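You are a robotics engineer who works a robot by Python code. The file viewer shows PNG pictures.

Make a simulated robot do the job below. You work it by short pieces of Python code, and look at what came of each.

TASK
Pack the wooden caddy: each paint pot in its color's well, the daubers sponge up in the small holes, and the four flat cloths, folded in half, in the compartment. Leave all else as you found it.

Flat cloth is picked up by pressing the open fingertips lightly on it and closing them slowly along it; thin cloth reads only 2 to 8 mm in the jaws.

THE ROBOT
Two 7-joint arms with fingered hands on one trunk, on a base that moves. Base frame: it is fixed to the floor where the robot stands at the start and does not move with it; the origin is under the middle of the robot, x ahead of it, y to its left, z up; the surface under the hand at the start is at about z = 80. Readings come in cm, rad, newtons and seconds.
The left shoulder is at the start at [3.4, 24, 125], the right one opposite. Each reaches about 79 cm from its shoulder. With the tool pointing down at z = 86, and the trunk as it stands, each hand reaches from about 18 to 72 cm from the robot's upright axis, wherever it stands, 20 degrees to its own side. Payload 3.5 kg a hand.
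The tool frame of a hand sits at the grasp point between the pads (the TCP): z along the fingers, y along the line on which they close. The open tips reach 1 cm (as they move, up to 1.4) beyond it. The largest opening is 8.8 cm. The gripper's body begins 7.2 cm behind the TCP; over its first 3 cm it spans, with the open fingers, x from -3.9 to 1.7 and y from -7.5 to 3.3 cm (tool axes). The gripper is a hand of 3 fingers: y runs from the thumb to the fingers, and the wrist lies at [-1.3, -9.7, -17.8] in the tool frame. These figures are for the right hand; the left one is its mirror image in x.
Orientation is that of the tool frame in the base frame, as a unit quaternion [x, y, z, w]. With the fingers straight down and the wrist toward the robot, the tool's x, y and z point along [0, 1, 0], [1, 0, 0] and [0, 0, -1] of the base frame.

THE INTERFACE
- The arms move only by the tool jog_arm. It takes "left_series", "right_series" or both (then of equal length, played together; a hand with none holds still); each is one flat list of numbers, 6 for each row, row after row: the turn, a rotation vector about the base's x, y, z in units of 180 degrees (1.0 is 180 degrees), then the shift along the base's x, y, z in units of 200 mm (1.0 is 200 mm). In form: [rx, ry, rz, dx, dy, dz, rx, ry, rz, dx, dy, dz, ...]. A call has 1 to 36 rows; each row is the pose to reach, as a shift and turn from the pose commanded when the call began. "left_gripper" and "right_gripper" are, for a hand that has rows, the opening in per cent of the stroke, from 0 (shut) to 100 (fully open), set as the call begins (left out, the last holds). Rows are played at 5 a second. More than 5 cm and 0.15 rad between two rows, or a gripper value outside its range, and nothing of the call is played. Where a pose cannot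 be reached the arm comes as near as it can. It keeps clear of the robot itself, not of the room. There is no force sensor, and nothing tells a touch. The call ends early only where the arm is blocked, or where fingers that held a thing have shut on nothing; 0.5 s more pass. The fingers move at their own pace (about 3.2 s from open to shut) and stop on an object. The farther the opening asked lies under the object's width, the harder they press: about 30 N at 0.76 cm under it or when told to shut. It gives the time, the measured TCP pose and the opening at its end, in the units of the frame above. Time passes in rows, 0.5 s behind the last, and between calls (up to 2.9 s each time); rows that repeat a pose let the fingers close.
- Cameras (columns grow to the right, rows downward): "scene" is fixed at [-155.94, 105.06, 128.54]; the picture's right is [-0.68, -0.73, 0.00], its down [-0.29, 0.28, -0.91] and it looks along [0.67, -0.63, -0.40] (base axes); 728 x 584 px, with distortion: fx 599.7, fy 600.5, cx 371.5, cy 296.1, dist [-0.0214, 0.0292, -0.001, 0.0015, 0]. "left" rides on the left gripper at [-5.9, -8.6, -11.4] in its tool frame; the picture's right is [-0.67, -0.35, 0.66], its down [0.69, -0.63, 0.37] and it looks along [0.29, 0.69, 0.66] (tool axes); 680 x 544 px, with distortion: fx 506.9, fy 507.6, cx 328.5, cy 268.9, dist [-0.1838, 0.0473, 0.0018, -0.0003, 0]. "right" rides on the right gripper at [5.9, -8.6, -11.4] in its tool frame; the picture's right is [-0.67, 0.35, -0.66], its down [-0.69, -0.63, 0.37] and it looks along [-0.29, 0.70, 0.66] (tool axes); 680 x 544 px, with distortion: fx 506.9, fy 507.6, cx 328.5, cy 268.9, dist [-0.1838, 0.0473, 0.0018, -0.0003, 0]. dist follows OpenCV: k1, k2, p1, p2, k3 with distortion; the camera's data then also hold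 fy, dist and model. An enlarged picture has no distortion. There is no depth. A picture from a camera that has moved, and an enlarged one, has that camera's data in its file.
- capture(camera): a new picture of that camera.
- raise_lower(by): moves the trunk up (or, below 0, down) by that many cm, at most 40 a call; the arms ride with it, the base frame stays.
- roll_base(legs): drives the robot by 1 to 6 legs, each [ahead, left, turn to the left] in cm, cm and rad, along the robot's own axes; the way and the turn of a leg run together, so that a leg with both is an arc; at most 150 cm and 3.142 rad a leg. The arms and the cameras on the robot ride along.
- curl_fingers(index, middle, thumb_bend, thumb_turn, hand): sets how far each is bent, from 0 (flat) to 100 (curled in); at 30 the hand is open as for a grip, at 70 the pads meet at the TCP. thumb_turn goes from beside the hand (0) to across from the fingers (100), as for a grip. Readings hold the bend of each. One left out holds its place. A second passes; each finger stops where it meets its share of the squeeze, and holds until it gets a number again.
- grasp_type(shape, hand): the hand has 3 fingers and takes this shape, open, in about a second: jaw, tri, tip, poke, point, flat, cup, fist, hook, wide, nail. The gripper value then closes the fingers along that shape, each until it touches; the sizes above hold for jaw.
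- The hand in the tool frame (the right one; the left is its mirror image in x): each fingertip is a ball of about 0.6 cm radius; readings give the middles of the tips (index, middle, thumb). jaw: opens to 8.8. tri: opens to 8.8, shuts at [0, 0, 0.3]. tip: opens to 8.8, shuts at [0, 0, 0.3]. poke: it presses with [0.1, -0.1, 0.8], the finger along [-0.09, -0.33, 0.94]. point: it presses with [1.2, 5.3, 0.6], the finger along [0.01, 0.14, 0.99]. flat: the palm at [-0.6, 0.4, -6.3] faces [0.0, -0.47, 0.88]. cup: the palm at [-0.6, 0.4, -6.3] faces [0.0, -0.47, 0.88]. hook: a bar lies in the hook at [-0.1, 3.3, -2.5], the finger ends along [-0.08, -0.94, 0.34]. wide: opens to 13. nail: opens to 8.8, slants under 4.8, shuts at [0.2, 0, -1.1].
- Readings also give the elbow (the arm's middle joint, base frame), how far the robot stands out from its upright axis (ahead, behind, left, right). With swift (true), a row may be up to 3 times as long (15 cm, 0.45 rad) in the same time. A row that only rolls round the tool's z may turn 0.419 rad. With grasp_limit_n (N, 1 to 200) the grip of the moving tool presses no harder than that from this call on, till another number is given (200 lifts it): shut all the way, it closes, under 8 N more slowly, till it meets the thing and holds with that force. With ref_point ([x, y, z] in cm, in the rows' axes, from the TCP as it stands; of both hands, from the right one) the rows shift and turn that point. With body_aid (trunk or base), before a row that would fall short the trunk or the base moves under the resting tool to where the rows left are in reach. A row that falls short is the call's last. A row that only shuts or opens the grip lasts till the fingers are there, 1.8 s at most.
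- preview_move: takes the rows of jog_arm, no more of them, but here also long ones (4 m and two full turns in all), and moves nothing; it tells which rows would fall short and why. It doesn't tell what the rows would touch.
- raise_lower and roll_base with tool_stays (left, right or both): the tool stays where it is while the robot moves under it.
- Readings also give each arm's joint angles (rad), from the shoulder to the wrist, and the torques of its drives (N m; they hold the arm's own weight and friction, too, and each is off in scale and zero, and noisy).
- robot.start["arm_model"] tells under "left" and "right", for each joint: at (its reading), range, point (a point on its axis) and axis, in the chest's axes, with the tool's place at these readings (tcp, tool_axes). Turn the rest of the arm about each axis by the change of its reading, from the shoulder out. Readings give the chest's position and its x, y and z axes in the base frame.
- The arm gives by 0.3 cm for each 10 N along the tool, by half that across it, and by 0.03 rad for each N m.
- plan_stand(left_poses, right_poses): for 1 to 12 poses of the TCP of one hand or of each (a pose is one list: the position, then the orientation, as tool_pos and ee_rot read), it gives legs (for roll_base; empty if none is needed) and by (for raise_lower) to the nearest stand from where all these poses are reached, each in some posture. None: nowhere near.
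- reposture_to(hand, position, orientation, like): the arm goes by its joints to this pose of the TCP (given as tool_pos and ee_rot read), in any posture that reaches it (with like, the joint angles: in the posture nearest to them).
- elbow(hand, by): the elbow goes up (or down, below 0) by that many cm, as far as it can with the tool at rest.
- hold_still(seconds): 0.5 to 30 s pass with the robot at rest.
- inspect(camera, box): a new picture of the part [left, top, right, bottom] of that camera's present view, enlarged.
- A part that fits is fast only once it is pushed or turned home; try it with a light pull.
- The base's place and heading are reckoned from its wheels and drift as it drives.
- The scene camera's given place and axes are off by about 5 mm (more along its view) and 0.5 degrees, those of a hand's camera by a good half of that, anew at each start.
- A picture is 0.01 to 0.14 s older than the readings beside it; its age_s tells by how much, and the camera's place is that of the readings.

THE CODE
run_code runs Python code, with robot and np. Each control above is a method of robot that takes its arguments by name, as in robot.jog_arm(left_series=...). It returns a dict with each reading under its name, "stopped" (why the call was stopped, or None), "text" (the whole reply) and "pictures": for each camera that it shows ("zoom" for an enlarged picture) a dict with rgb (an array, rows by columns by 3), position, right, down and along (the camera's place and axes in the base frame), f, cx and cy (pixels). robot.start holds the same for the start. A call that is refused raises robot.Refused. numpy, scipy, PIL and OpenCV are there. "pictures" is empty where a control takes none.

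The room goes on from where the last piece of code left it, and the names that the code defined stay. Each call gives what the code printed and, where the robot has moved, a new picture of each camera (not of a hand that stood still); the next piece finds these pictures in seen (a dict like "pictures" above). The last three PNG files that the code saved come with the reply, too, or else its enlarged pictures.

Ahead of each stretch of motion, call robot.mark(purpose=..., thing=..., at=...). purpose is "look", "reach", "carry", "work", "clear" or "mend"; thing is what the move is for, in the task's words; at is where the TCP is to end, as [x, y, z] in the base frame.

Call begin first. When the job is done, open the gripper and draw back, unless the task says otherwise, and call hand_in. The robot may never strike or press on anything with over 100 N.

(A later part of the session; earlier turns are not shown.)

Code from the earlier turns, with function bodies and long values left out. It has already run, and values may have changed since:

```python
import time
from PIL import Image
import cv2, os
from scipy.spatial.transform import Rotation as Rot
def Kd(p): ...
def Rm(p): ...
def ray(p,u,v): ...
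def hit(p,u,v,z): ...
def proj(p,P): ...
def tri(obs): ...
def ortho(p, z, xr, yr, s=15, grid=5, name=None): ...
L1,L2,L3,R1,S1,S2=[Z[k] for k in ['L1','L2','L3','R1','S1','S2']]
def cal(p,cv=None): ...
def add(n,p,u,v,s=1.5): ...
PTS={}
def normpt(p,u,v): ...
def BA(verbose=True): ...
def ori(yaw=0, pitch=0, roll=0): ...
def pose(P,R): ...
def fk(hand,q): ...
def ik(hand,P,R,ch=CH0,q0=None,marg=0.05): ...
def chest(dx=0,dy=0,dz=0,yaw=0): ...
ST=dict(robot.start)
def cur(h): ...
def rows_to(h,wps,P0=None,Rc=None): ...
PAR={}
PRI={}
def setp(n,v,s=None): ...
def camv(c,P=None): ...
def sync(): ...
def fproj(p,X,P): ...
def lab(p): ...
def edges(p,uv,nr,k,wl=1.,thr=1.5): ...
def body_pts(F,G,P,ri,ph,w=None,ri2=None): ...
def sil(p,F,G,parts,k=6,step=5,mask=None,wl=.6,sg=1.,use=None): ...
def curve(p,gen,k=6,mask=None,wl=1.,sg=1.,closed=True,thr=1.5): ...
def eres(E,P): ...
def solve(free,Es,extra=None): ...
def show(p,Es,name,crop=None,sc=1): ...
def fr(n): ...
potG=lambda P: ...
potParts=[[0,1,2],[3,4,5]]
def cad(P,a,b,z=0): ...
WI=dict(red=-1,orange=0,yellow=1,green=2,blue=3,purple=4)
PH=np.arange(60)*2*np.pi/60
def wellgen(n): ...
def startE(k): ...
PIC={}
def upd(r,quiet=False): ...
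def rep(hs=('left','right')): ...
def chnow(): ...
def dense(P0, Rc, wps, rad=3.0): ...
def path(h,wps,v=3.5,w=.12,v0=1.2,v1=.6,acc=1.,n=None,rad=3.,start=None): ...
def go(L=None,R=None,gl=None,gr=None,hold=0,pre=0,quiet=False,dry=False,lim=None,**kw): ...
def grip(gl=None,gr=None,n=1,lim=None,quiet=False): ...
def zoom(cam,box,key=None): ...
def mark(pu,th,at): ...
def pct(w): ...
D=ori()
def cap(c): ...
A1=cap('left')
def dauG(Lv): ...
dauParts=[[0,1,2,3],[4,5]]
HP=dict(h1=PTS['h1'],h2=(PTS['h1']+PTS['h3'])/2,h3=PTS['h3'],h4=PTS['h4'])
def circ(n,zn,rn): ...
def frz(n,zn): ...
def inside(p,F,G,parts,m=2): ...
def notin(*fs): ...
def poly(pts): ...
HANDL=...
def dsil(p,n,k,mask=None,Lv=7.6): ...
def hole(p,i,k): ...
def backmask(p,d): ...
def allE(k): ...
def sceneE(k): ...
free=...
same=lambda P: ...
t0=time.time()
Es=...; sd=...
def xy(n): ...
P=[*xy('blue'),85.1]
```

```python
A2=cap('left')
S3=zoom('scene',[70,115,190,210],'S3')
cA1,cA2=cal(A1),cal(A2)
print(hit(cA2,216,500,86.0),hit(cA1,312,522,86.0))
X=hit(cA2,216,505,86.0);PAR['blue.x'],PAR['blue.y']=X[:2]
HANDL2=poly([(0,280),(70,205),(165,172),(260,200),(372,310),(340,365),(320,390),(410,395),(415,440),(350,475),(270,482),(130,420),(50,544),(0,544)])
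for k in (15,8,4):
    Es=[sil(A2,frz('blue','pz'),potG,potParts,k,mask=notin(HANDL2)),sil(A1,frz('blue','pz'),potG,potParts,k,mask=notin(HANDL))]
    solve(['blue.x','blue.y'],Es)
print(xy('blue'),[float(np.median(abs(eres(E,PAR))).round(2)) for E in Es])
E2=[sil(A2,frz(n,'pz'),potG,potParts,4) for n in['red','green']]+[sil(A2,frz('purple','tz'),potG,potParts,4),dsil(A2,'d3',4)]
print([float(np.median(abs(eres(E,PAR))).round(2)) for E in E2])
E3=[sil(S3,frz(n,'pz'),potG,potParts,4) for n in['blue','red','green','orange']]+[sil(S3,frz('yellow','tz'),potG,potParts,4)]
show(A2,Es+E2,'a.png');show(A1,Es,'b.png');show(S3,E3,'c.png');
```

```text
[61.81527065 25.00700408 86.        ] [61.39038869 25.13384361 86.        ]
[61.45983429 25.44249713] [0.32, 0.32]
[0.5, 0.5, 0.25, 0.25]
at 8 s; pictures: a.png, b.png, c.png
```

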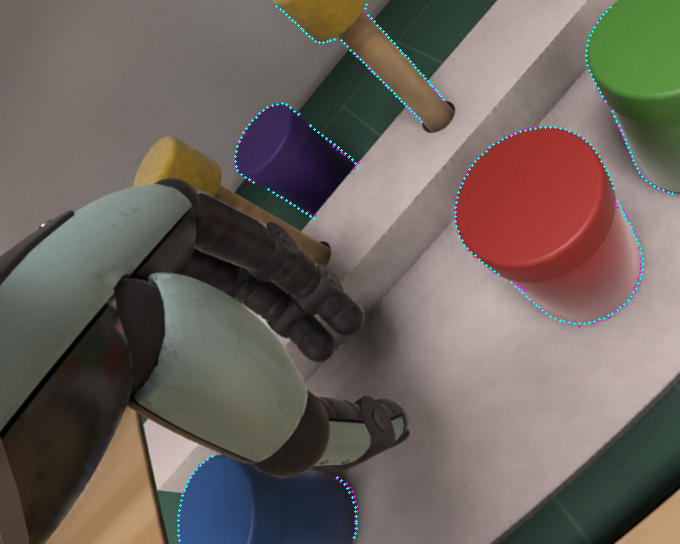

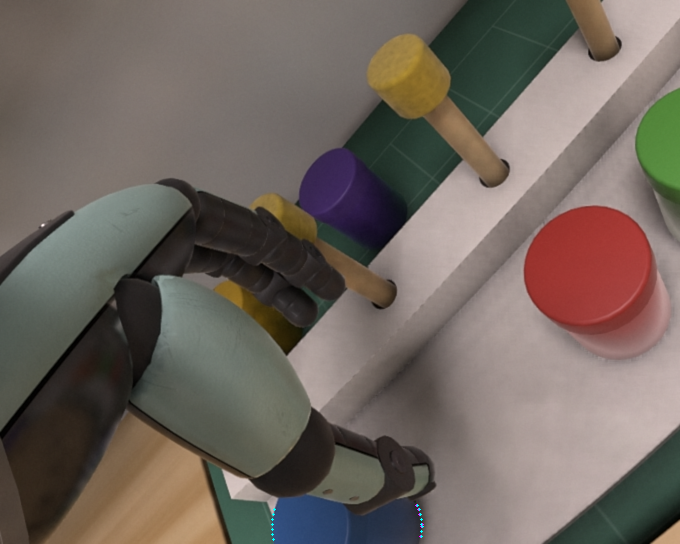

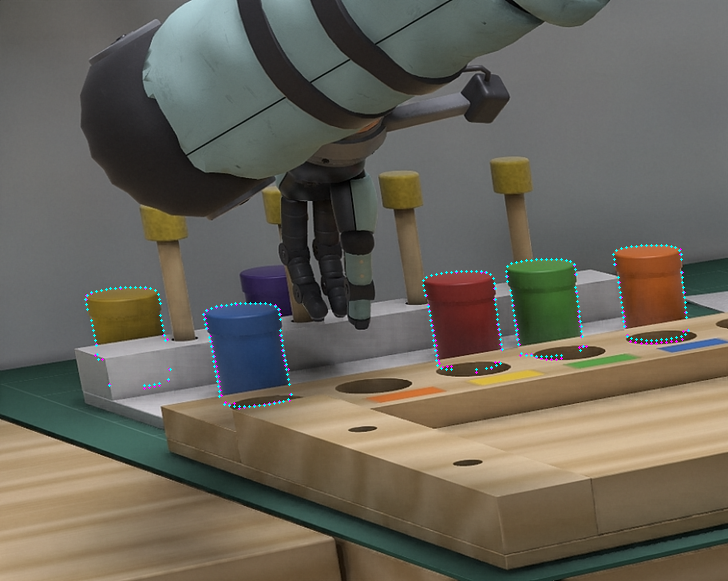

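```python
P=[*xy('blue'),85.1]
mark('mend','blue paint pot',P)
go(L=[((P[0],20.0,85.6),D)],gl=pct(6.4),n=6,quiet=True)
print(ST['left_gripper_width'])
go(L=[(P,D)],v=2)
def lidmask(p):
    return None
def chk(n,zn='pz',k=(12,6,4),hand='left',name='a.png'):
    p=cap(hand);old=xy(n)
    for kk in k:
        E=sil(p,frz(n,zn),potG,potParts,kk,mask=notin(handmask(p)));solve([n+'.x',n+'.y'],[E])
    print(n,old.round(2),'->',xy(n).round(2),'n',len(E['e']),'res',np.median(abs(eres(E,PAR))).round(2));show(p,[E],name);return p
def handmask(p,m=5):
    hsv=cv2.cvtColor(np.ascontiguousarray(p['rgb']),cv2.COLOR_RGB2HSV).astype(int)
    M=(hsv[...,1]<75)&((hsv[...,2]<85)|((hsv[...,0]>35)&(hsv[...,0]<100)))
    M=cv2.morphologyEx(M.astype(np.uint8),cv2.MORPH_OPEN,np.ones((5,5),np.uint8))
    M=cv2.dilate(M,np.ones((2*m+1,2*m+1),np.uint8))>0
    H,W=M.shape
    return lambda e:M[np.clip(e[:,1].round().astype(int),0,H-1),np.clip(e[:,0].round().astype(int),0,W-1)]
A3=chk('blue')
Pt,Rt=cur('left');tips=Pt+Rt.apply(ST['left_fingertips'])
im=cv2.resize(A3['rgb'][220:520,230:530],None,fx=3,fy=3,interpolation=cv2.INTER_CUBIC)
for t in tips:
    u,v=fproj(A3,t,PAR)[0];r=0.6*507/np.linalg.norm(t-A3['position']);cv2.circle(im,(int((u-230)*3),int((v-220)*3)),int(r*3),(255,255,0),1)
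Image.fromarray(im).save('b.png')
```

```text
6.68
left [61.42 25.44 85.1 ] ypr [ 0.2 -0.2 -0.1] w 6.68 elbow [27.3, 42.3, 102.2] q [ 0.9   0.88 -0.71  1.54  1.09 -1.35  1.13]
right [ 49.98 -31.    97.  ] ypr [-0.2 -0.5 -0. ] w 8.77 elbow [22.8, -37.1, 92.7] q [ 0.62  0.51  0.2   2.08  1.47 -2.5   1.21]
t 11.0 chest [1.63, 0.01, 114.7] [0.9896, 0.0, -0.1441] base [0.17, 0.23, 0.001] [-22.4, 23.0]
blue [61.46 25.44] -> [61.45 25.42] n 40 res 0.47
at 11 s; pictures: scene, left, a.png, b.png
```

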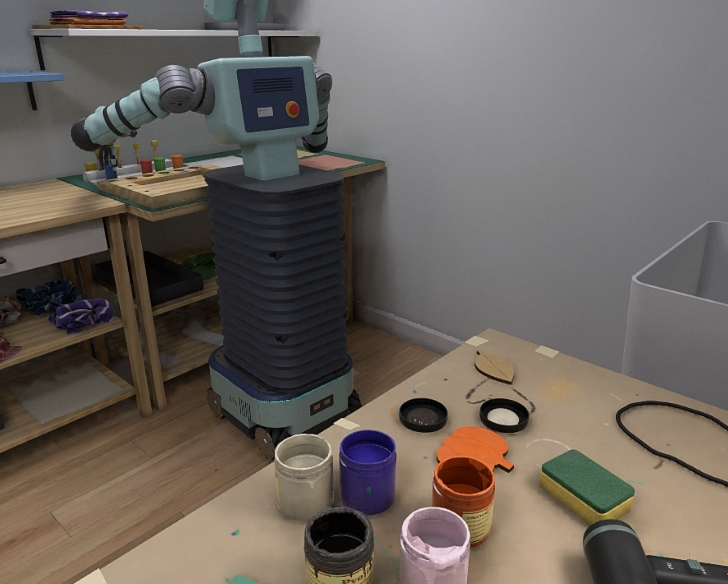

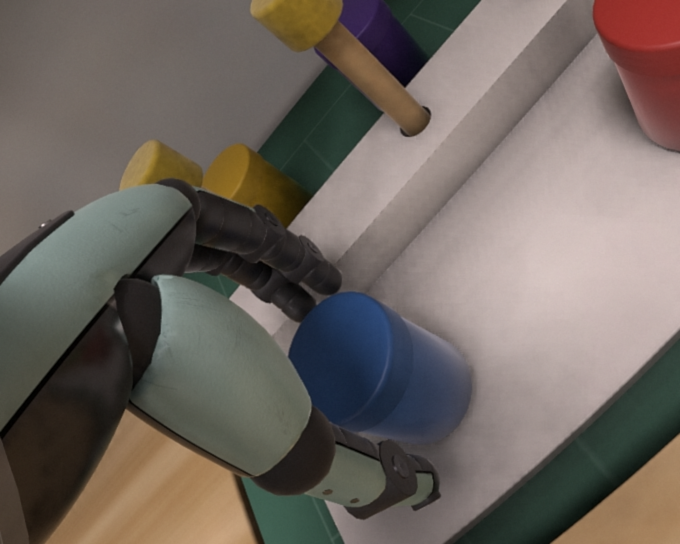

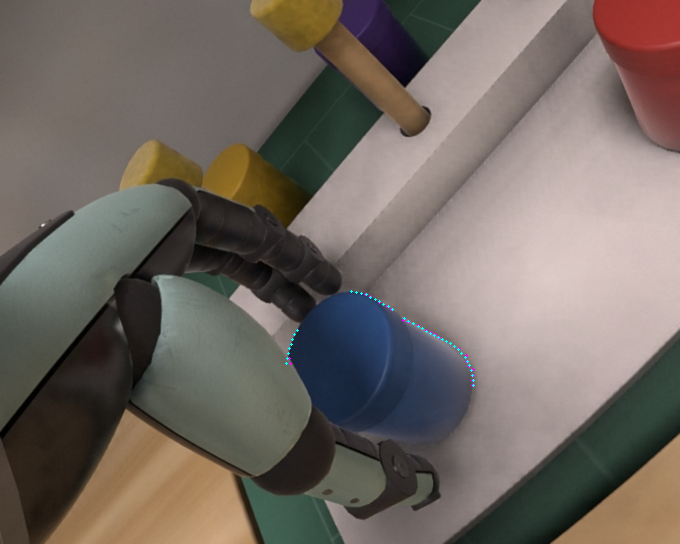

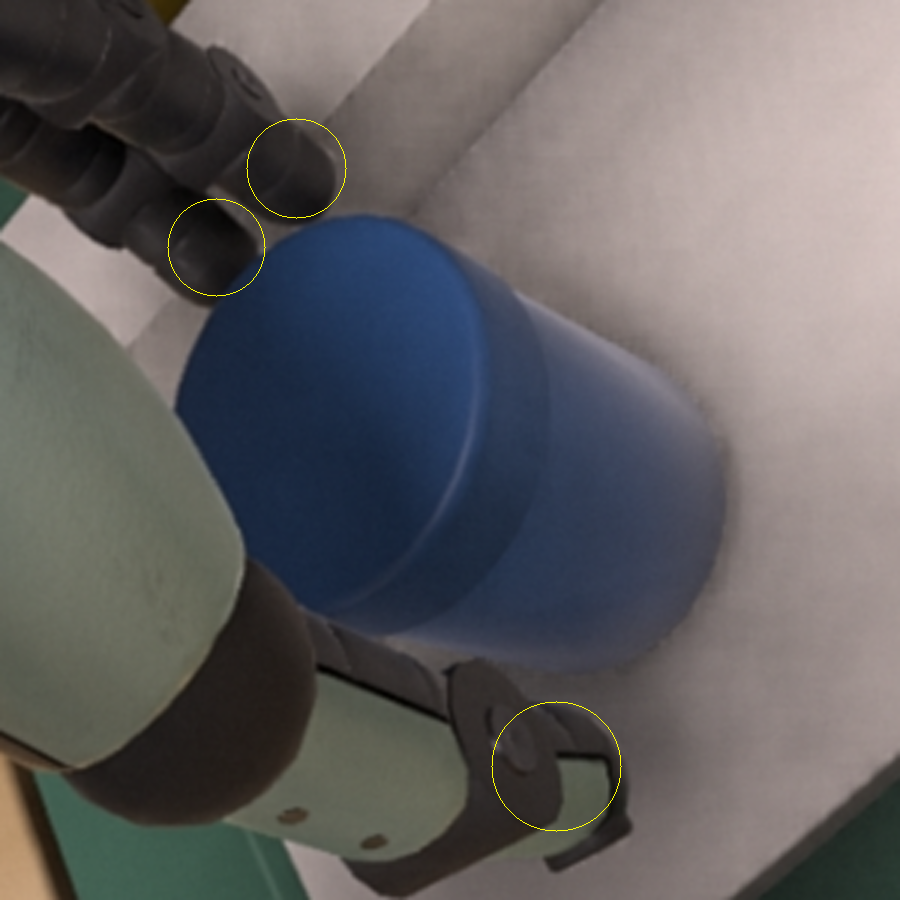

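```python
mark('reach','blue paint pot',cur('left')[0])
grip(gl=pct(2.6),lim=12)
print(ST['left_fingertips'],ST['left_bend'])
A4=chk('blue',k=(6,4))
```

```text
left [61.43 25.41 85.09] ypr [ 0.2 -0.2 -0.1] w 3.22 elbow [27.3, 42.3, 102.2] q [ 0.9   0.87 -0.71  1.54  1.09 -1.35  1.13]
right [ 49.99 -31.01  97.  ] ypr [-0.2 -0.5 -0. ] w 8.77 elbow [22.8, -37.1, 92.7] q [ 0.62  0.51  0.2   2.08  1.47 -2.5   1.21]
t 12.5 chest [1.64, 0.01, 114.7] [0.9895, 0.0, -0.1443] base [0.17, 0.23, 0.001] [-22.4, 23.0]
[[-0.58, 1.96, 0.36], [1.04, 1.92, 0.35], [0.0, -2.58, 0.23]] [57.0, 58.0, 54.0, 100.0]
blue [61.45 25.42] -> [61.25 25.48] n 50 res 0.56
at 12 s; pictures: scene, left, a.png
```

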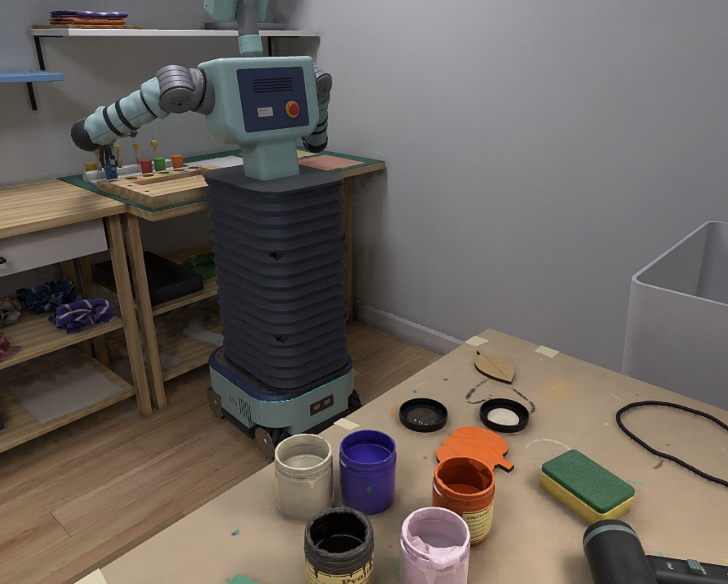

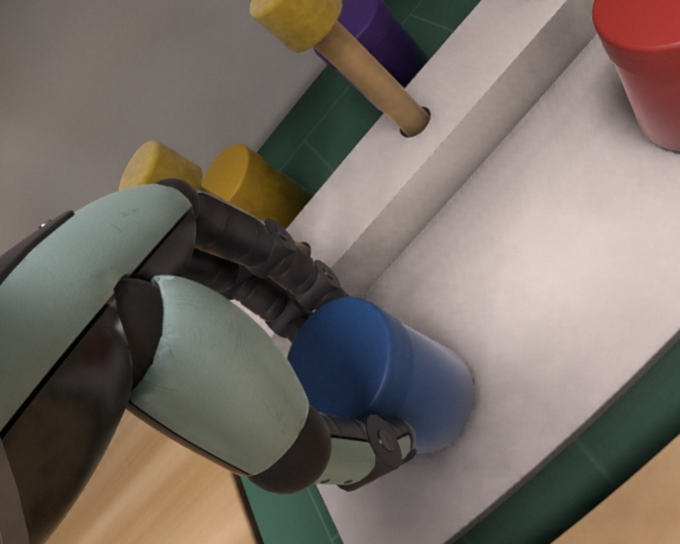

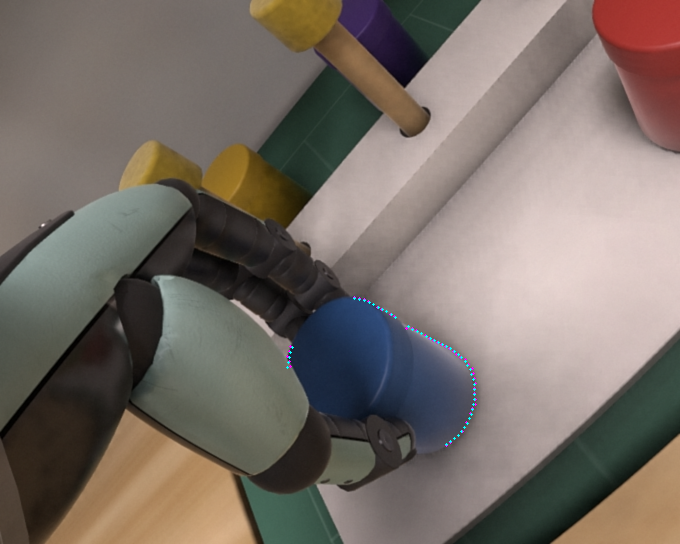

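```python
def well(n): return cad(PAR,0.,-WI[n]*PAR['pitch'])
HELD={}
def sethold(n,zn):
    Pt,Rt=cur('left');HELD['o']=Rt.inv().apply(np.array([*xy(n),PAR[zn]])-Pt);HELD['R']=Rt.inv()
def tgt(W,R=D): return np.array(W)-R.apply(HELD['o'])
sethold('blue','pz');print(HELD['o'])
W=well('blue');P=tgt(W+[0,0,.7]);P0=cur('left')[0]
mark('carry','blue paint pot',P-[0,0,2.8])
go(L=[(P0+[0,0,3.8],D,2),((55,17,89),D,5),(P+[0,0,1],D,1.5),(P,D)],v=3)
HOV=[]
def measure(n,wells,k=(8,5,3),hand='left'):
    p=cap(hand);Pt,Rt=cur(hand);o=Pt+Rt.apply(HELD['o']);rv=(Rt*HELD['R']).as_rotvec()
    setp('q.x',o[0],.5);setp('q.y',o[1],.5);setp('q.z',o[2],.15);setp('q.a',rv[0],.08);setp('q.b',rv[1],.08)
    pz=zoom(hand,[270,260,520,490])
    hm=handmask(pz,8)
    for kk in k:
        E=potE(pz,fr('q'),kk*2,hm);sd=solve(['q.x','q.y','q.z','q.a','q.b'],E)
    old=well(n).copy();keep={a:PAR[a] for a in['c.x','c.y','c.z']}
    for a in keep: PRI[a]=(keep[a],.3)
    ins=inside(p,fr('q'),potG,potParts,4);insz=inside(pz,fr('q'),potG,potParts,8)
    for kk in k:
        Ew=[curve(p,wellgen(w),kk,mask=notin(ins,handmask(p)),thr=3) for w in wells]+[curve(pz,wellgen(n),kk*2,mask=notin(insz,hm))]
        solve(['c.x','c.y','c.z'],Ew)
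    Wn=well(n);q=np.array([PAR['q.'+a] for a in 'xyz'])
    print('pot bottom',q.round(2),'pred',o.round(2),'tilt deg',np.degrees([PAR['q.a'],PAR['q.b']]).round(1),{a:round(float(b),3) for a,b in sd.items()})
    print('well',Wn.round(2),'was',old.round(2),'res',[float(np.median(abs(eres(e,PAR))).round(2)) for e in E+Ew if len(e['e'])],'  well-pot',(Wn-q).round(2))
    HELD['o']=Rt.inv().apply(q-Pt);HELD['R']=Rt.inv()*Rot.from_rotvec([PAR['q.a'],PAR['q.b'],0])
    HOV.append((p,Ew[:-1]));show(p,Ew,'a.png');show(pz,E+Ew,'b.png')
def potE(p,F,k,hm):
    E=[sil(p,F,potG,potParts,k,mask=notin(hm),step=6)]
    # the lid's lower edge on the near side
    o,R=F(PAR);d=R.T@(np.array(p['position'])-o);a0=np.arctan2(d[1],d[0]);ph=a0+np.linspace(-1.2,1.2,25)
    return E
measure('blue',['blue','green','purple','yellow'])
```

```text
[ 0.07327446 -0.16114335  4.40455172]
left [52.57  3.87 87.86] ypr [-0.3  0.5  0. ] w 3.11 elbow [32.1, 31.4, 99.8] q [ 1.05  0.5  -0.91  1.81  1.08 -1.96  1.83]
right [ 49.99 -31.07  96.98] ypr [-0.2 -0.5  0.2] w 8.77 elbow [22.8, -37.1, 92.7] q [ 0.62  0.51  0.2   2.08  1.47 -2.5   1.21]
t 15.2 chest [1.64, -0.06, 114.7] [0.9895, 0.0001, -0.1442] base [0.17, 0.23, 0.001] [-22.4, 23.0]
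pot bottom [52.32  4.02 83.59] pred [52.45  3.94 83.45] tilt deg [ 1.5 -0.6] {'q.x': 0.043, 'q.y': 0.016, 'q.z': 0.039, 'q.a': 0.005, 'q.b': 0.01}
well [52.3   4.03 82.75] was [52.31  4.   82.77] res [0.23, 0.24, 0.02, 0.21, 0.04, 0.45]   well-pot [-0.02  0.01 -0.84]
at 15 s; pictures: scene, left, a.png, b.png
```

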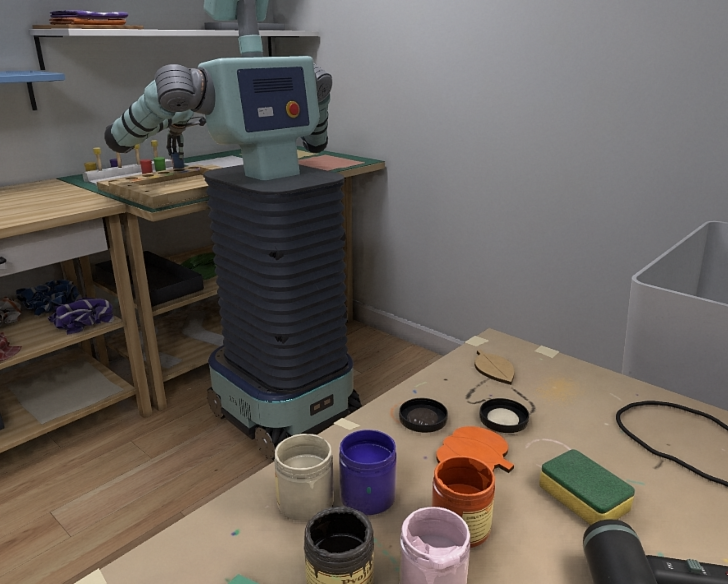

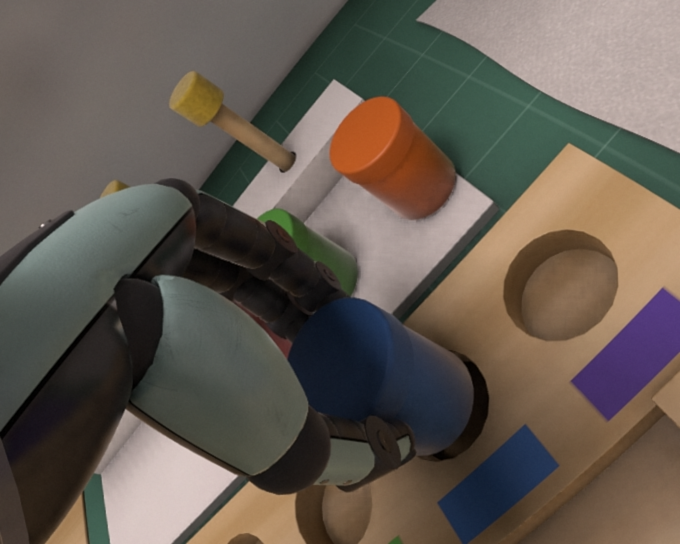

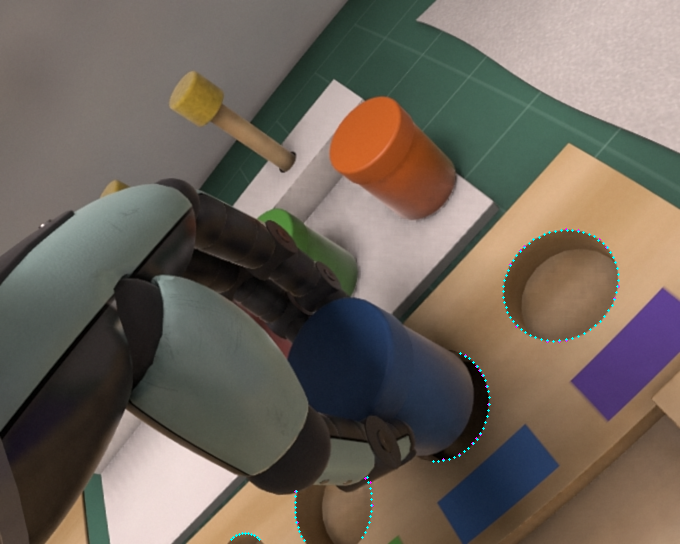

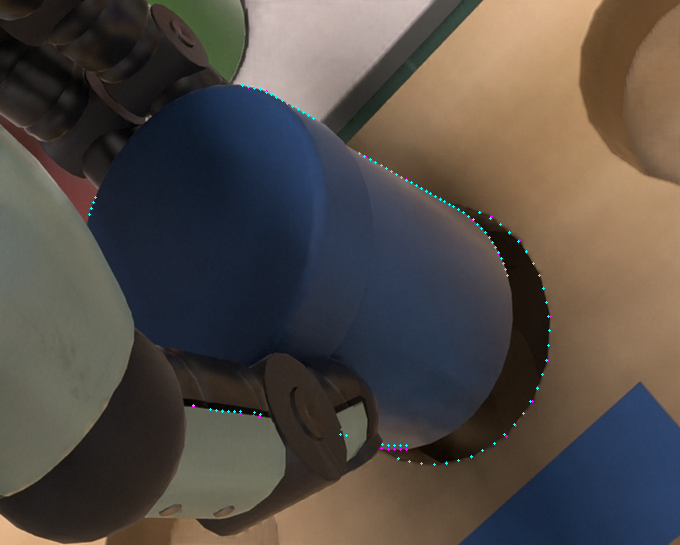

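```python
GRIPPOLY=[(0,280),(70,205),(165,172),(260,200),(352,280),(345,300),(318,312),(296,342),(284,352),(300,385),(316,400),(360,412),(385,408),(420,425),(422,462),(350,497),(270,500),(130,420),(50,544),(0,544)]
def remap_poly(pts,p0,p1):
    return poly([proj(p1,np.array(p0['position'])+20*ray(p0,u,v))[0] for u,v in pts if True])
def measure(n,wells,k=(6,4,3),hand='left'):
    p=cap(hand);Pt,Rt=cur(hand);o=Pt+Rt.apply(HELD['o']);rv=(Rt*HELD['R']).as_rotvec()
    setp('q.x',o[0],.5);setp('q.y',o[1],.5);setp('q.z',o[2],.1);setp('q.a',rv[0],.08);setp('q.b',rv[1],.08)
    pz=zoom(hand,[270,260,520,490])
    hm=remap_poly(GRIPPOLY,p,pz)
    for kk in k:
        E=potE(pz,fr('q'),kk*2,hm);sd=solve(['q.x','q.y','q.z','q.a','q.b'],E)
    old=well(n).copy();keep={a:PAR[a] for a in['c.x','c.y','c.z']}
    for a in keep: PRI[a]=(keep[a],.3)
    ins=inside(p,fr('q'),potG,potParts,4);insz=inside(pz,fr('q'),potG,potParts,8)
    for kk in k:
        Ew=[curve(p,wellgen(w),kk,mask=notin(ins,poly(GRIPPOLY)),thr=3) for w in wells]+[curve(pz,wellgen(n),kk*2,mask=notin(insz,hm))]
        solve(['c.x','c.y','c.z'],Ew)
    Wn=well(n);q=np.array([PAR['q.'+a] for a in 'xyz'])
    print('pot bottom',q.round(2),'pred',o.round(2),'tilt deg',np.degrees([PAR['q.a'],PAR['q.b']]).round(1),{a:round(float(b),3) for a,b in sd.items()})
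    print('well',Wn.round(2),'was',old.round(2),'res',[float(np.median(abs(eres(e,PAR))).round(2)) for e in E+Ew if len(e['e'])],'  well-pot',(Wn-q).round(2))
    HELD['o']=Rt.inv().apply(q-Pt);HELD['R']=Rt.inv()*Rot.from_rotvec([PAR['q.a'],PAR['q.b'],0])
    HOV.append((p,Ew[:-1]));show(p,Ew,'a.png');show(pz,E+Ew,'b.png')
measure('blue',['blue','green','purple','yellow'])
p=PIC['left'];setp('wd',2.1)
d=np.array([PAR['c.x'],0])
ph=np.radians(np.linspace(-50,90,30))
gen=lambda P:cad(P,P['rw']*np.cos(ph),-4*P['pitch']+P['rw']*np.sin(ph),-P['wd'])
for k in (8,4):
    E=curve(p,gen,k,closed=False,thr=.7);solve(['wd'],[E])
print('depth',PAR['wd']);show(p,[E],'c.png');
```

```text
pot bottom [52.3   4.02 83.62] pred [52.32  4.02 83.59] tilt deg [ 1.6 -0.7] {'q.x': 0.026, 'q.y': 0.017, 'q.z': 0.068, 'q.a': 0.007, 'q.b': 0.016}
well [52.3   4.03 82.75] was [52.3   4.03 82.75] res [0.28, 0.25, 0.01, 0.23, 0.02, 0.47]   well-pot [ 0.    0.01 -0.86]
depth 1.735027219705912
at 15 s; pictures: a.png, b.png, c.png
```

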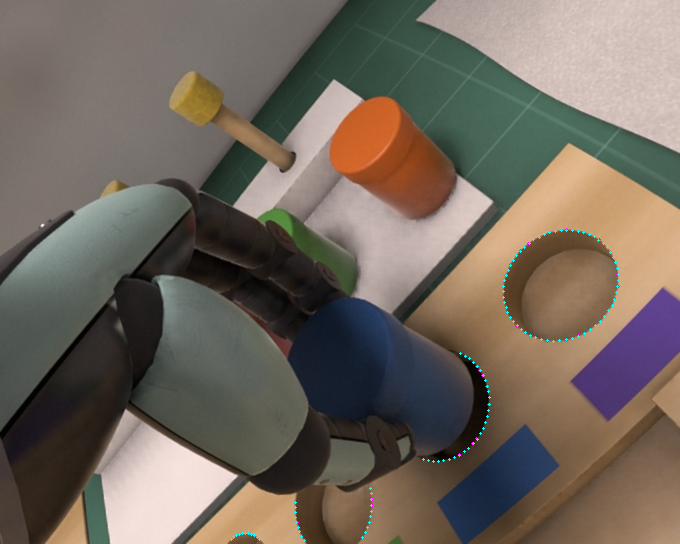

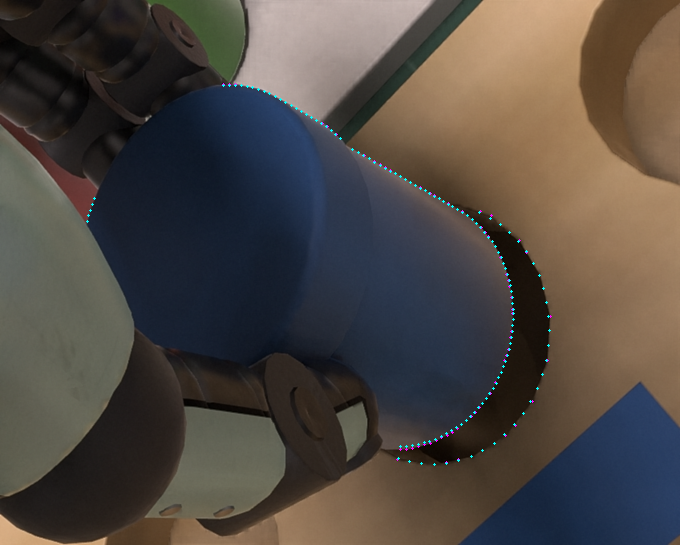

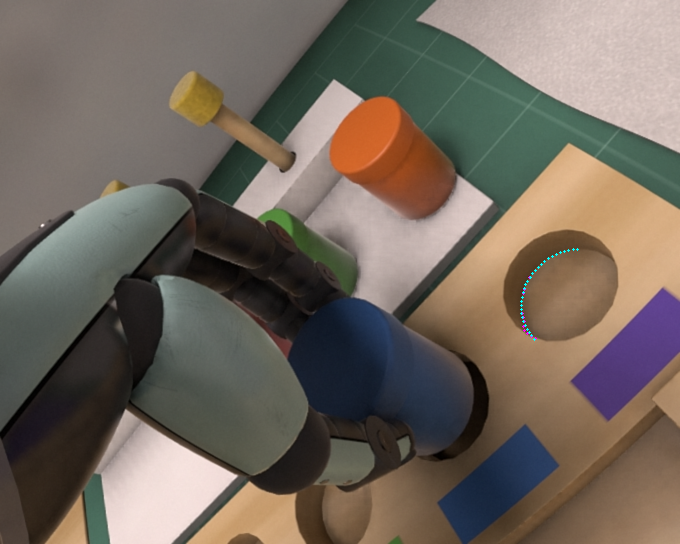

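```python
def insert(n):
    Pt,Rt=cur('left');q=Pt+Rt.apply(HELD['o']);W=well(n);d=W-q
    P1=Pt+[d[0],d[1],d[2]+.35];P2=Pt+[d[0],d[1],d[2]-1.72]
    mark('carry',n+' paint pot',P2)
    go(L=[(P1,Rt,.2),(P2,Rt)],v=.7,v0=.4,v1=.4,quiet=True);rep(['left']);print('aim',P2.round(2))
    p=cap('left');Pt,Rt=cur('left');o=Pt+Rt.apply(HELD['o']);rv=(Rt*HELD['R']).as_rotvec()
    setp('q.x',o[0],.5);setp('q.y',o[1],.5);setp('q.z',o[2],.5);setp('q.a',rv[0],.05);setp('q.b',rv[1],.05)
    hm=poly(GRIPPOLY)
    for k in (8,4):
        E=sil(p,fr('q'),potG,potParts,k,mask=lambda e,s:~hm(e)&(s[:,0]+s[:,1]>=2)&~((s[:,0]+s[:,1]==3)&(np.where(s[:,0]==1,s[:,2],1-s[:,2])<.5)));solve(['q.x','q.y','q.z'],[E])
    print('pot rel. well',(np.array([PAR['q.'+a] for a in 'xyz'])-W).round(2))
insert('blue')
```

```text
left [52.53  3.91 85.27] ypr [-0.3  0.5  0. ] w 3.11 elbow [31.6, 31.6, 99.0] q [ 1.03  0.51 -0.96  1.78  1.   -1.88  1.81]
t 16.3 chest [1.66, -0.07, 114.66] [0.9895, 0.0001, -0.1447] base [0.17, 0.23, 0.001] [-22.4, 23.0]
aim [52.57  3.88 85.28]
pot rel. well [-0.28 -0.1  -1.48]
at 16 s; pictures: scene, left
```

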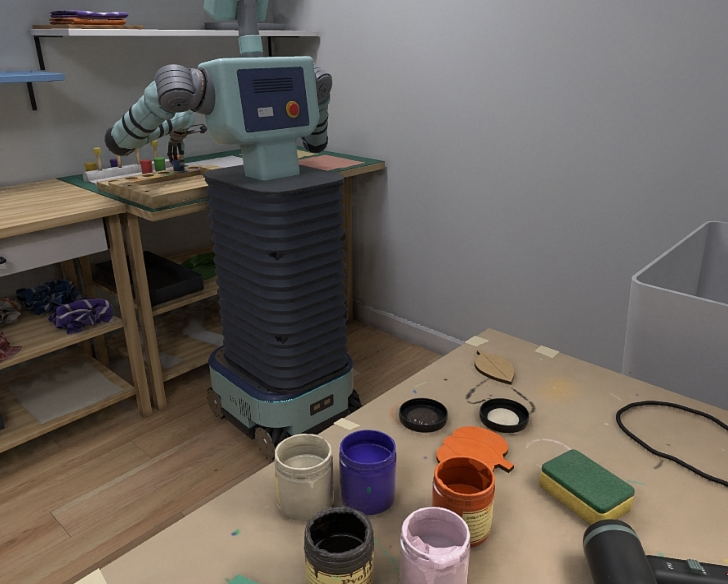

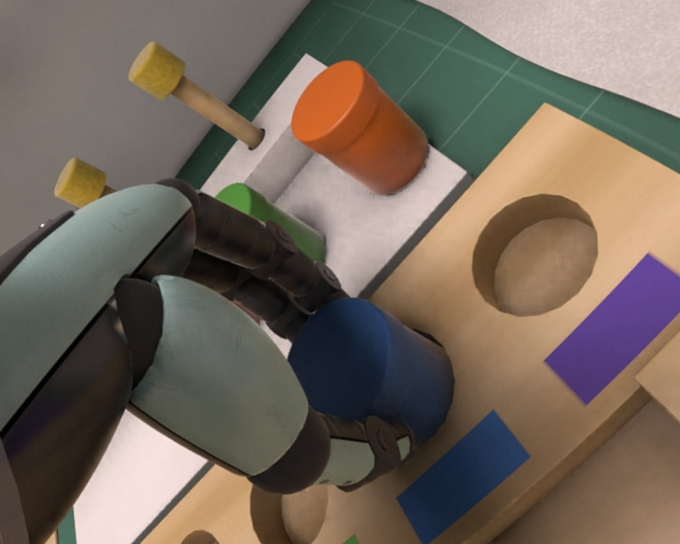

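```python
def approach(n,prev,via=(),zn='pz',R=D,zh=88.5):
    P0=cur('left')[0];P=np.array([*xy(n),zh])+R.apply([-.1,.15,0])*[1,1,0]
    mark('clear',prev+' paint pot',P0+[0,0,3.5])
    grip(gl=pct(6.3),quiet=True)
    mark('reach',n+' paint pot',P-[0,0,3.4])
    go(L=[(P0+[0,0,3.9],D,1.5)]+list(via)+[(P+[0,0,.4],R,1.),(P,R)],quiet=True);rep(['left'])
    return chk(n,zn,k=(10,6,4))
approach('orange','blue');
```

```text
left [63.11 -1.04 88.48] ypr [ 0.2 -0.1  0.2] w 6.32 elbow [35.4, 22.8, 104.2] q [ 1.3   0.28 -0.91  1.17  0.99 -1.62  1.5 ]
t 19.9 chest [1.67, -0.11, 114.67] [0.9895, 0.0001, -0.1448] base [0.17, 0.23, 0.001] [-22.4, 23.0]
orange [62.95 -0.88] -> [62.96 -0.84] n 55 res 0.25
at 20 s; pictures: scene, left, a.png
```

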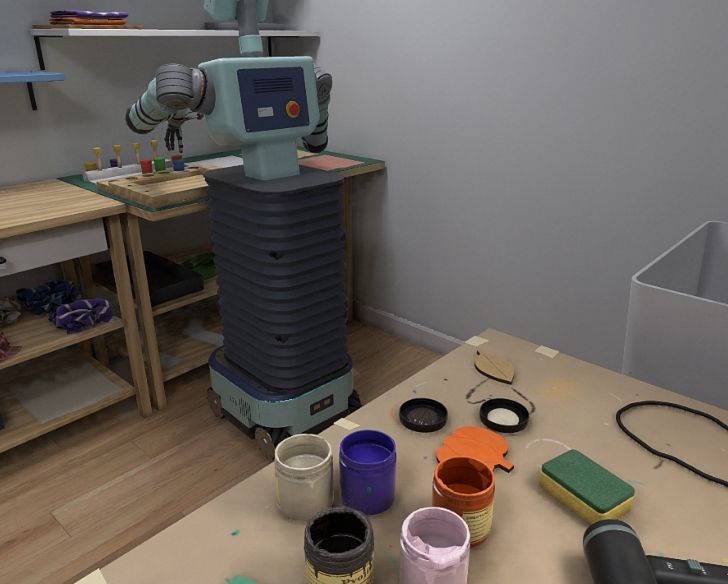

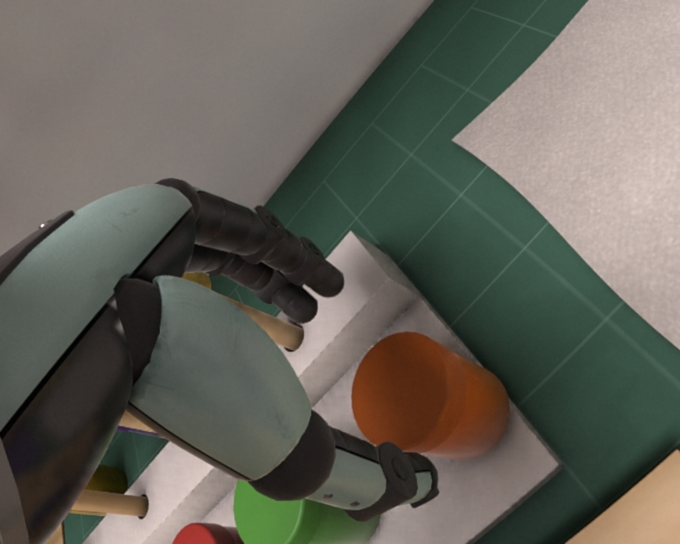

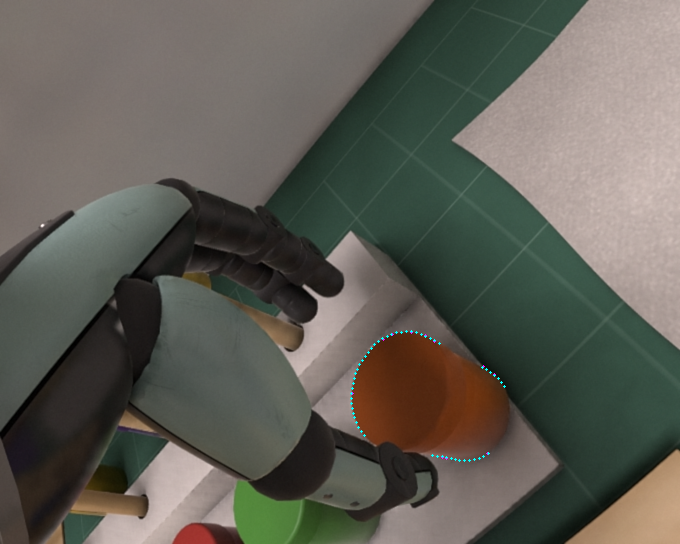

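```python
def pick(n,zn='pz',R=D,dz=4.4):
    P=np.array([*xy(n),PAR[zn]+dz])+R.apply([-.1,.15,0])*[1,1,0]
    mark('reach',n+' paint pot',P)
    go(L=[(P,R)],v=2,quiet=True)
    grip(gl=pct(2.6),lim=12,quiet=True);w=ST['left_gripper_width'];print('grip',w,ST['left_fingertips'])
    assert 2.85<w<3.9
    p=cap('left');old=xy(n)
    for k in (8,4):
        E=sil(p,frz(n,zn),potG,potParts,k,mask=notin(poly(GRIPPOLY)));solve([n+'.x',n+'.y'],[E])
    print('moved in grip',(xy(n)-old).round(2));sethold(n,zn)
def carry(n,via,R=D,v=3):
    W=well(n);P=tgt(W+[0,0,.65],R)
    mark('carry',n+' paint pot',P-[0,0,2.4])
    go(L=list(via)+[(P+[0,0,1.2],R,1.5),(P,R)],v=v,quiet=True);rep(['left'])
pick('orange');P0=cur('left')[0]
carry('orange',[(P0+[0,0,7.3],D,2),((55.5,11,92),D,5)])
measure('orange',['orange','yellow','green','red'])
```

```text
grip 3.3 [[-0.48, 2.34, 0.3], [0.84, 2.12, 0.34], [0.02, -2.27, 0.24]]
moved in grip [0.18 0.08]
left [50.92 22.52 87.82] ypr [-0.2 -0.1 -0.2] w 3.22 elbow [23.1, 46.1, 102.5] q [ 0.75  1.01 -0.68  2.05  1.13 -1.63  1.49]
t 26.5 chest [1.57, 0.01, 114.82] [0.9898, 0.0, -0.1426] base [0.17, 0.23, 0.001] [-22.4, 23.0]
pot bottom [50.9  22.64 83.52] pred [51.   22.6  83.46] tilt deg [ 1.  -0.1] {'q.x': 0.034, 'q.y': 0.02, 'q.z': 0.082, 'q.a': 0.008, 'q.b': 0.019}
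well [50.94 22.55 82.76] was [50.95 22.58 82.75] res [0.51, 0.25, 0.26, 0.24, 0.24, 0.47]   well-pot [ 0.04 -0.09 -0.75]
at 27 s; pictures: scene, left, a.png, b.png
```

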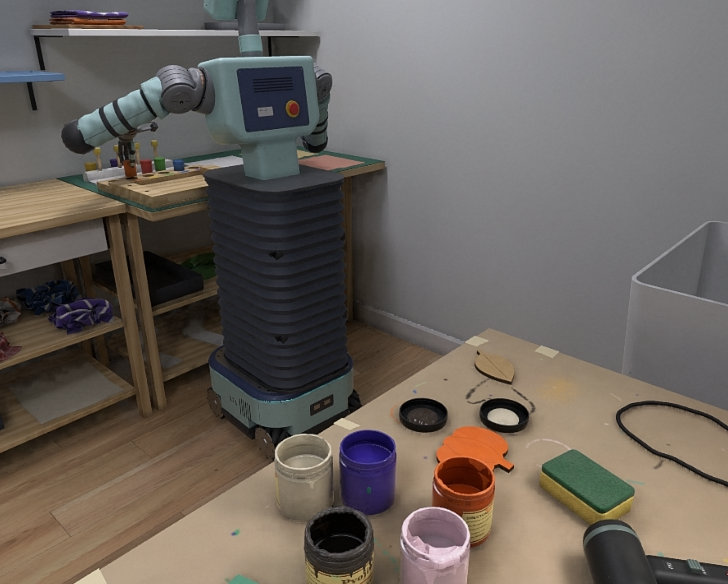

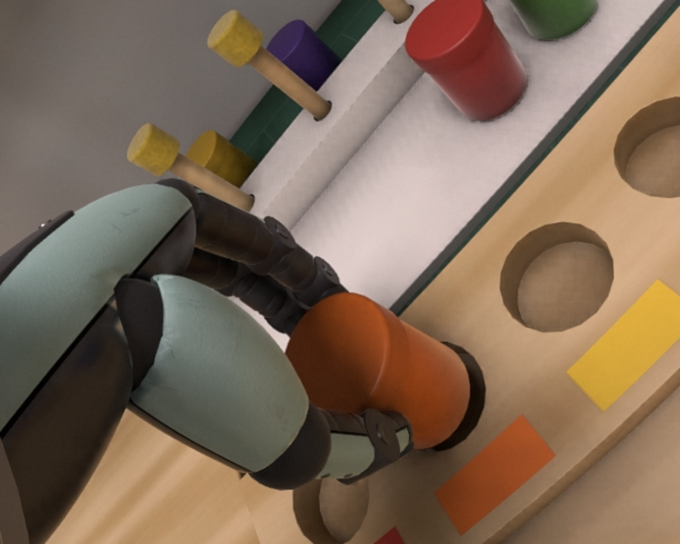

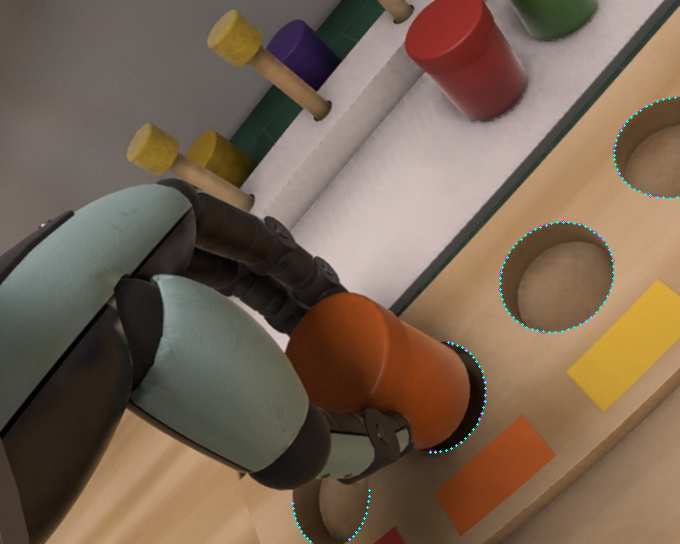

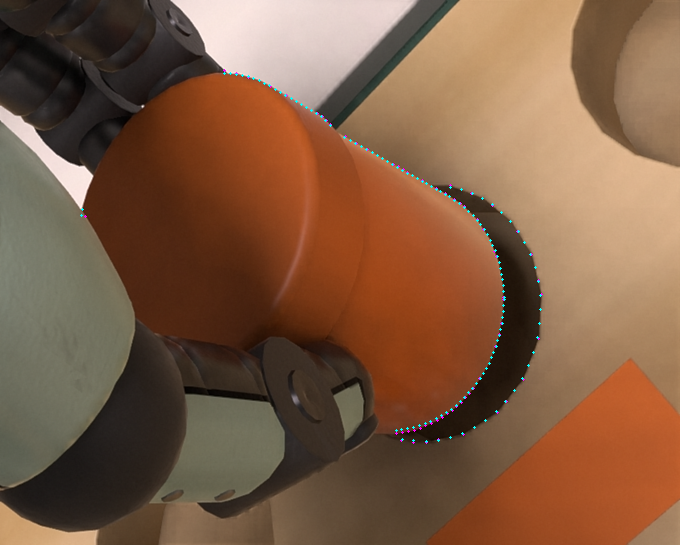

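```python
insert('orange')
```

```text
left [50.92 22.38 85.34] ypr [-0.2 -0.1 -0.2] w 3.22 elbow [22.6, 45.7, 101.2] q [ 0.72  0.98 -0.7   2.02  1.05 -1.57  1.47]
t 27.6 chest [1.58, 0.01, 114.81] [0.9898, 0.0, -0.1427] base [0.17, 0.23, 0.001] [-22.4, 23.0]
aim [50.96 22.43 85.35]
pot rel. well [-0.23 -0.14 -1.58]
at 28 s; pictures: scene, left
```

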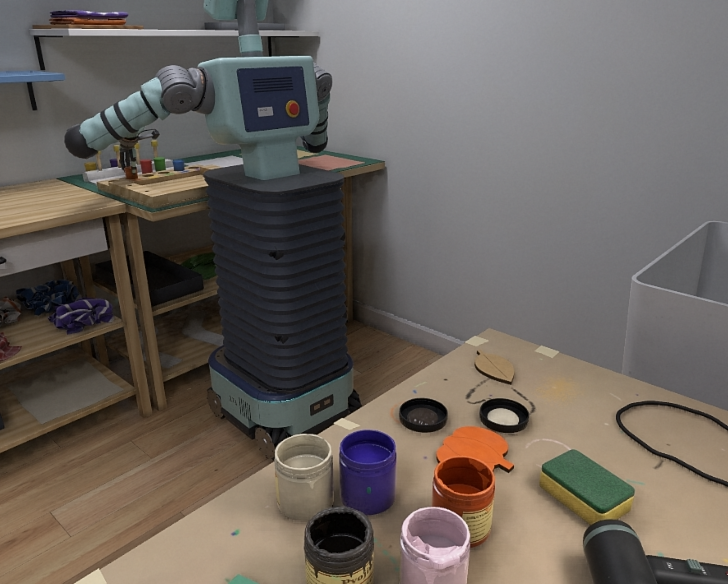

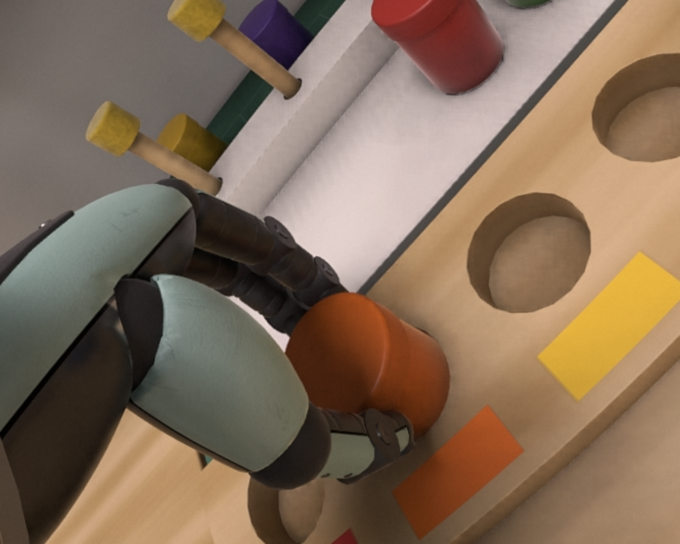

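```python
old=xy('red');approach('red','orange')
assert np.linalg.norm(xy('red')-old)<.3
Image.open('a.png').save('c.png')
```

```text
left [62.63 11.73 88.45] ypr [-0.2 -0.1 -0.2] w 6.43 elbow [32.8, 33.5, 102.5] q [ 1.1   0.59 -0.79  1.46  1.05 -1.6   1.37]
t 31.7 chest [1.61, -0.05, 114.82] [0.9897, 0.0, -0.143] base [0.17, 0.23, 0.001] [-22.4, 23.0]
red [62.45 11.78] -> [62.46 11.82] n 57 res 0.26
at 32 s; pictures: scene, left, a.png, c.png
```

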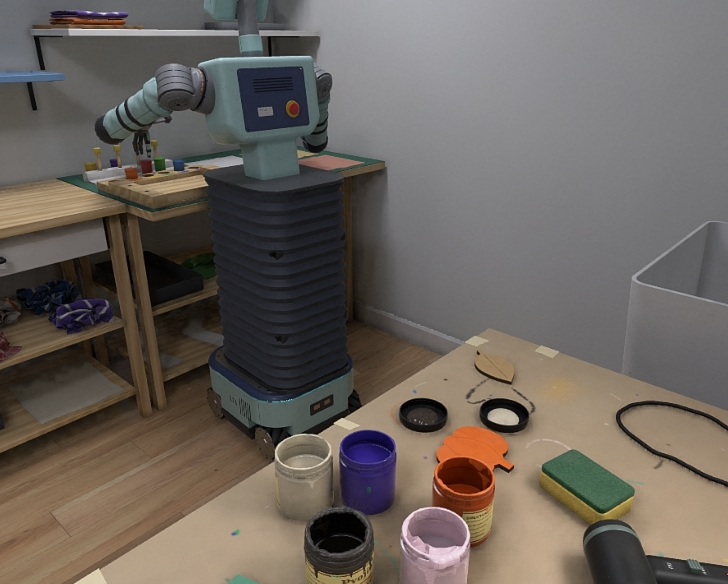

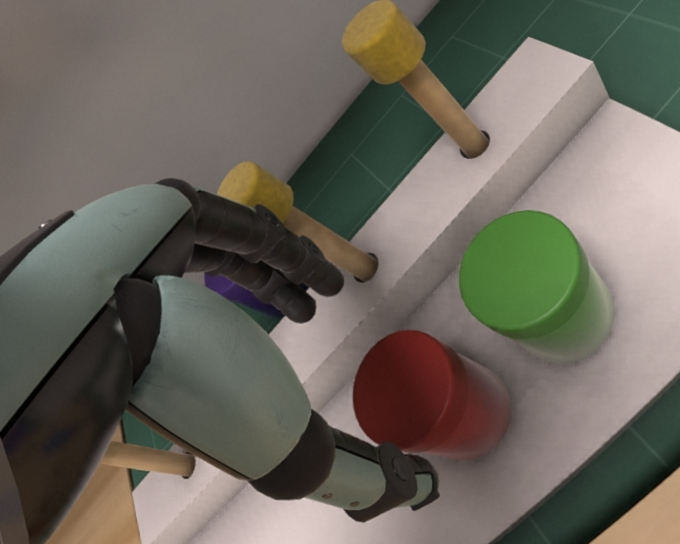

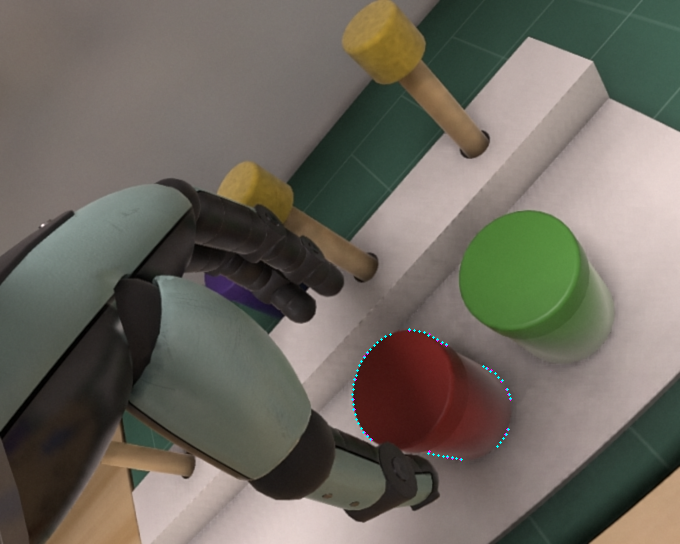

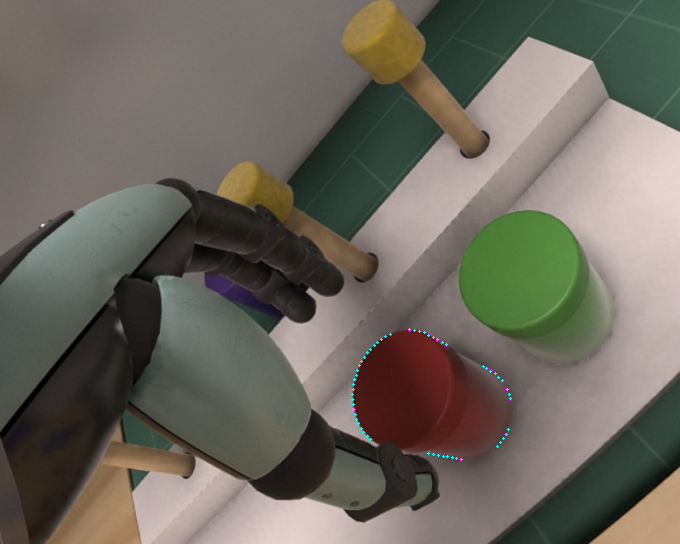

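```python
pick('red');P0=cur('left')[0]
carry('red',[(P0+[0,0,4.5],D,2),((57.5,25.5,91),D,5)])
measure('red',['red','yellow'])
```

```text
grip 3.42 [[-0.46, 2.25, 0.3], [0.97, 2.07, 0.25], [0.03, -2.45, 0.14]]
moved in grip [0.14 0.06]
left [50.56 28.51 87.87] ypr [ 0.3 -0.2 -0.2] w 3.35 elbow [19.5, 49.2, 104.4] q [ 0.64  1.16 -0.57  2.04  1.16 -1.46  1.33]
t 37.4 chest [1.58, 0.03, 114.76] [0.9897, 0.0, -0.1431] base [0.17, 0.23, 0.001] [-22.4, 23.0]
pot bottom [50.51 28.64 83.51] pred [50.6  28.68 83.44] tilt deg [0.1 0.3] {'q.x': 0.03, 'q.y': 0.018, 'q.z': 0.078, 'q.a': 0.009, 'q.b': 0.02}
well [50.49 28.73 82.78] was [50.49 28.73 82.76] res [0.5, 0.26, 0.25, 0.27]   well-pot [-0.02  0.08 -0.73]
at 37 s; pictures: scene, left, a.png, b.png
```

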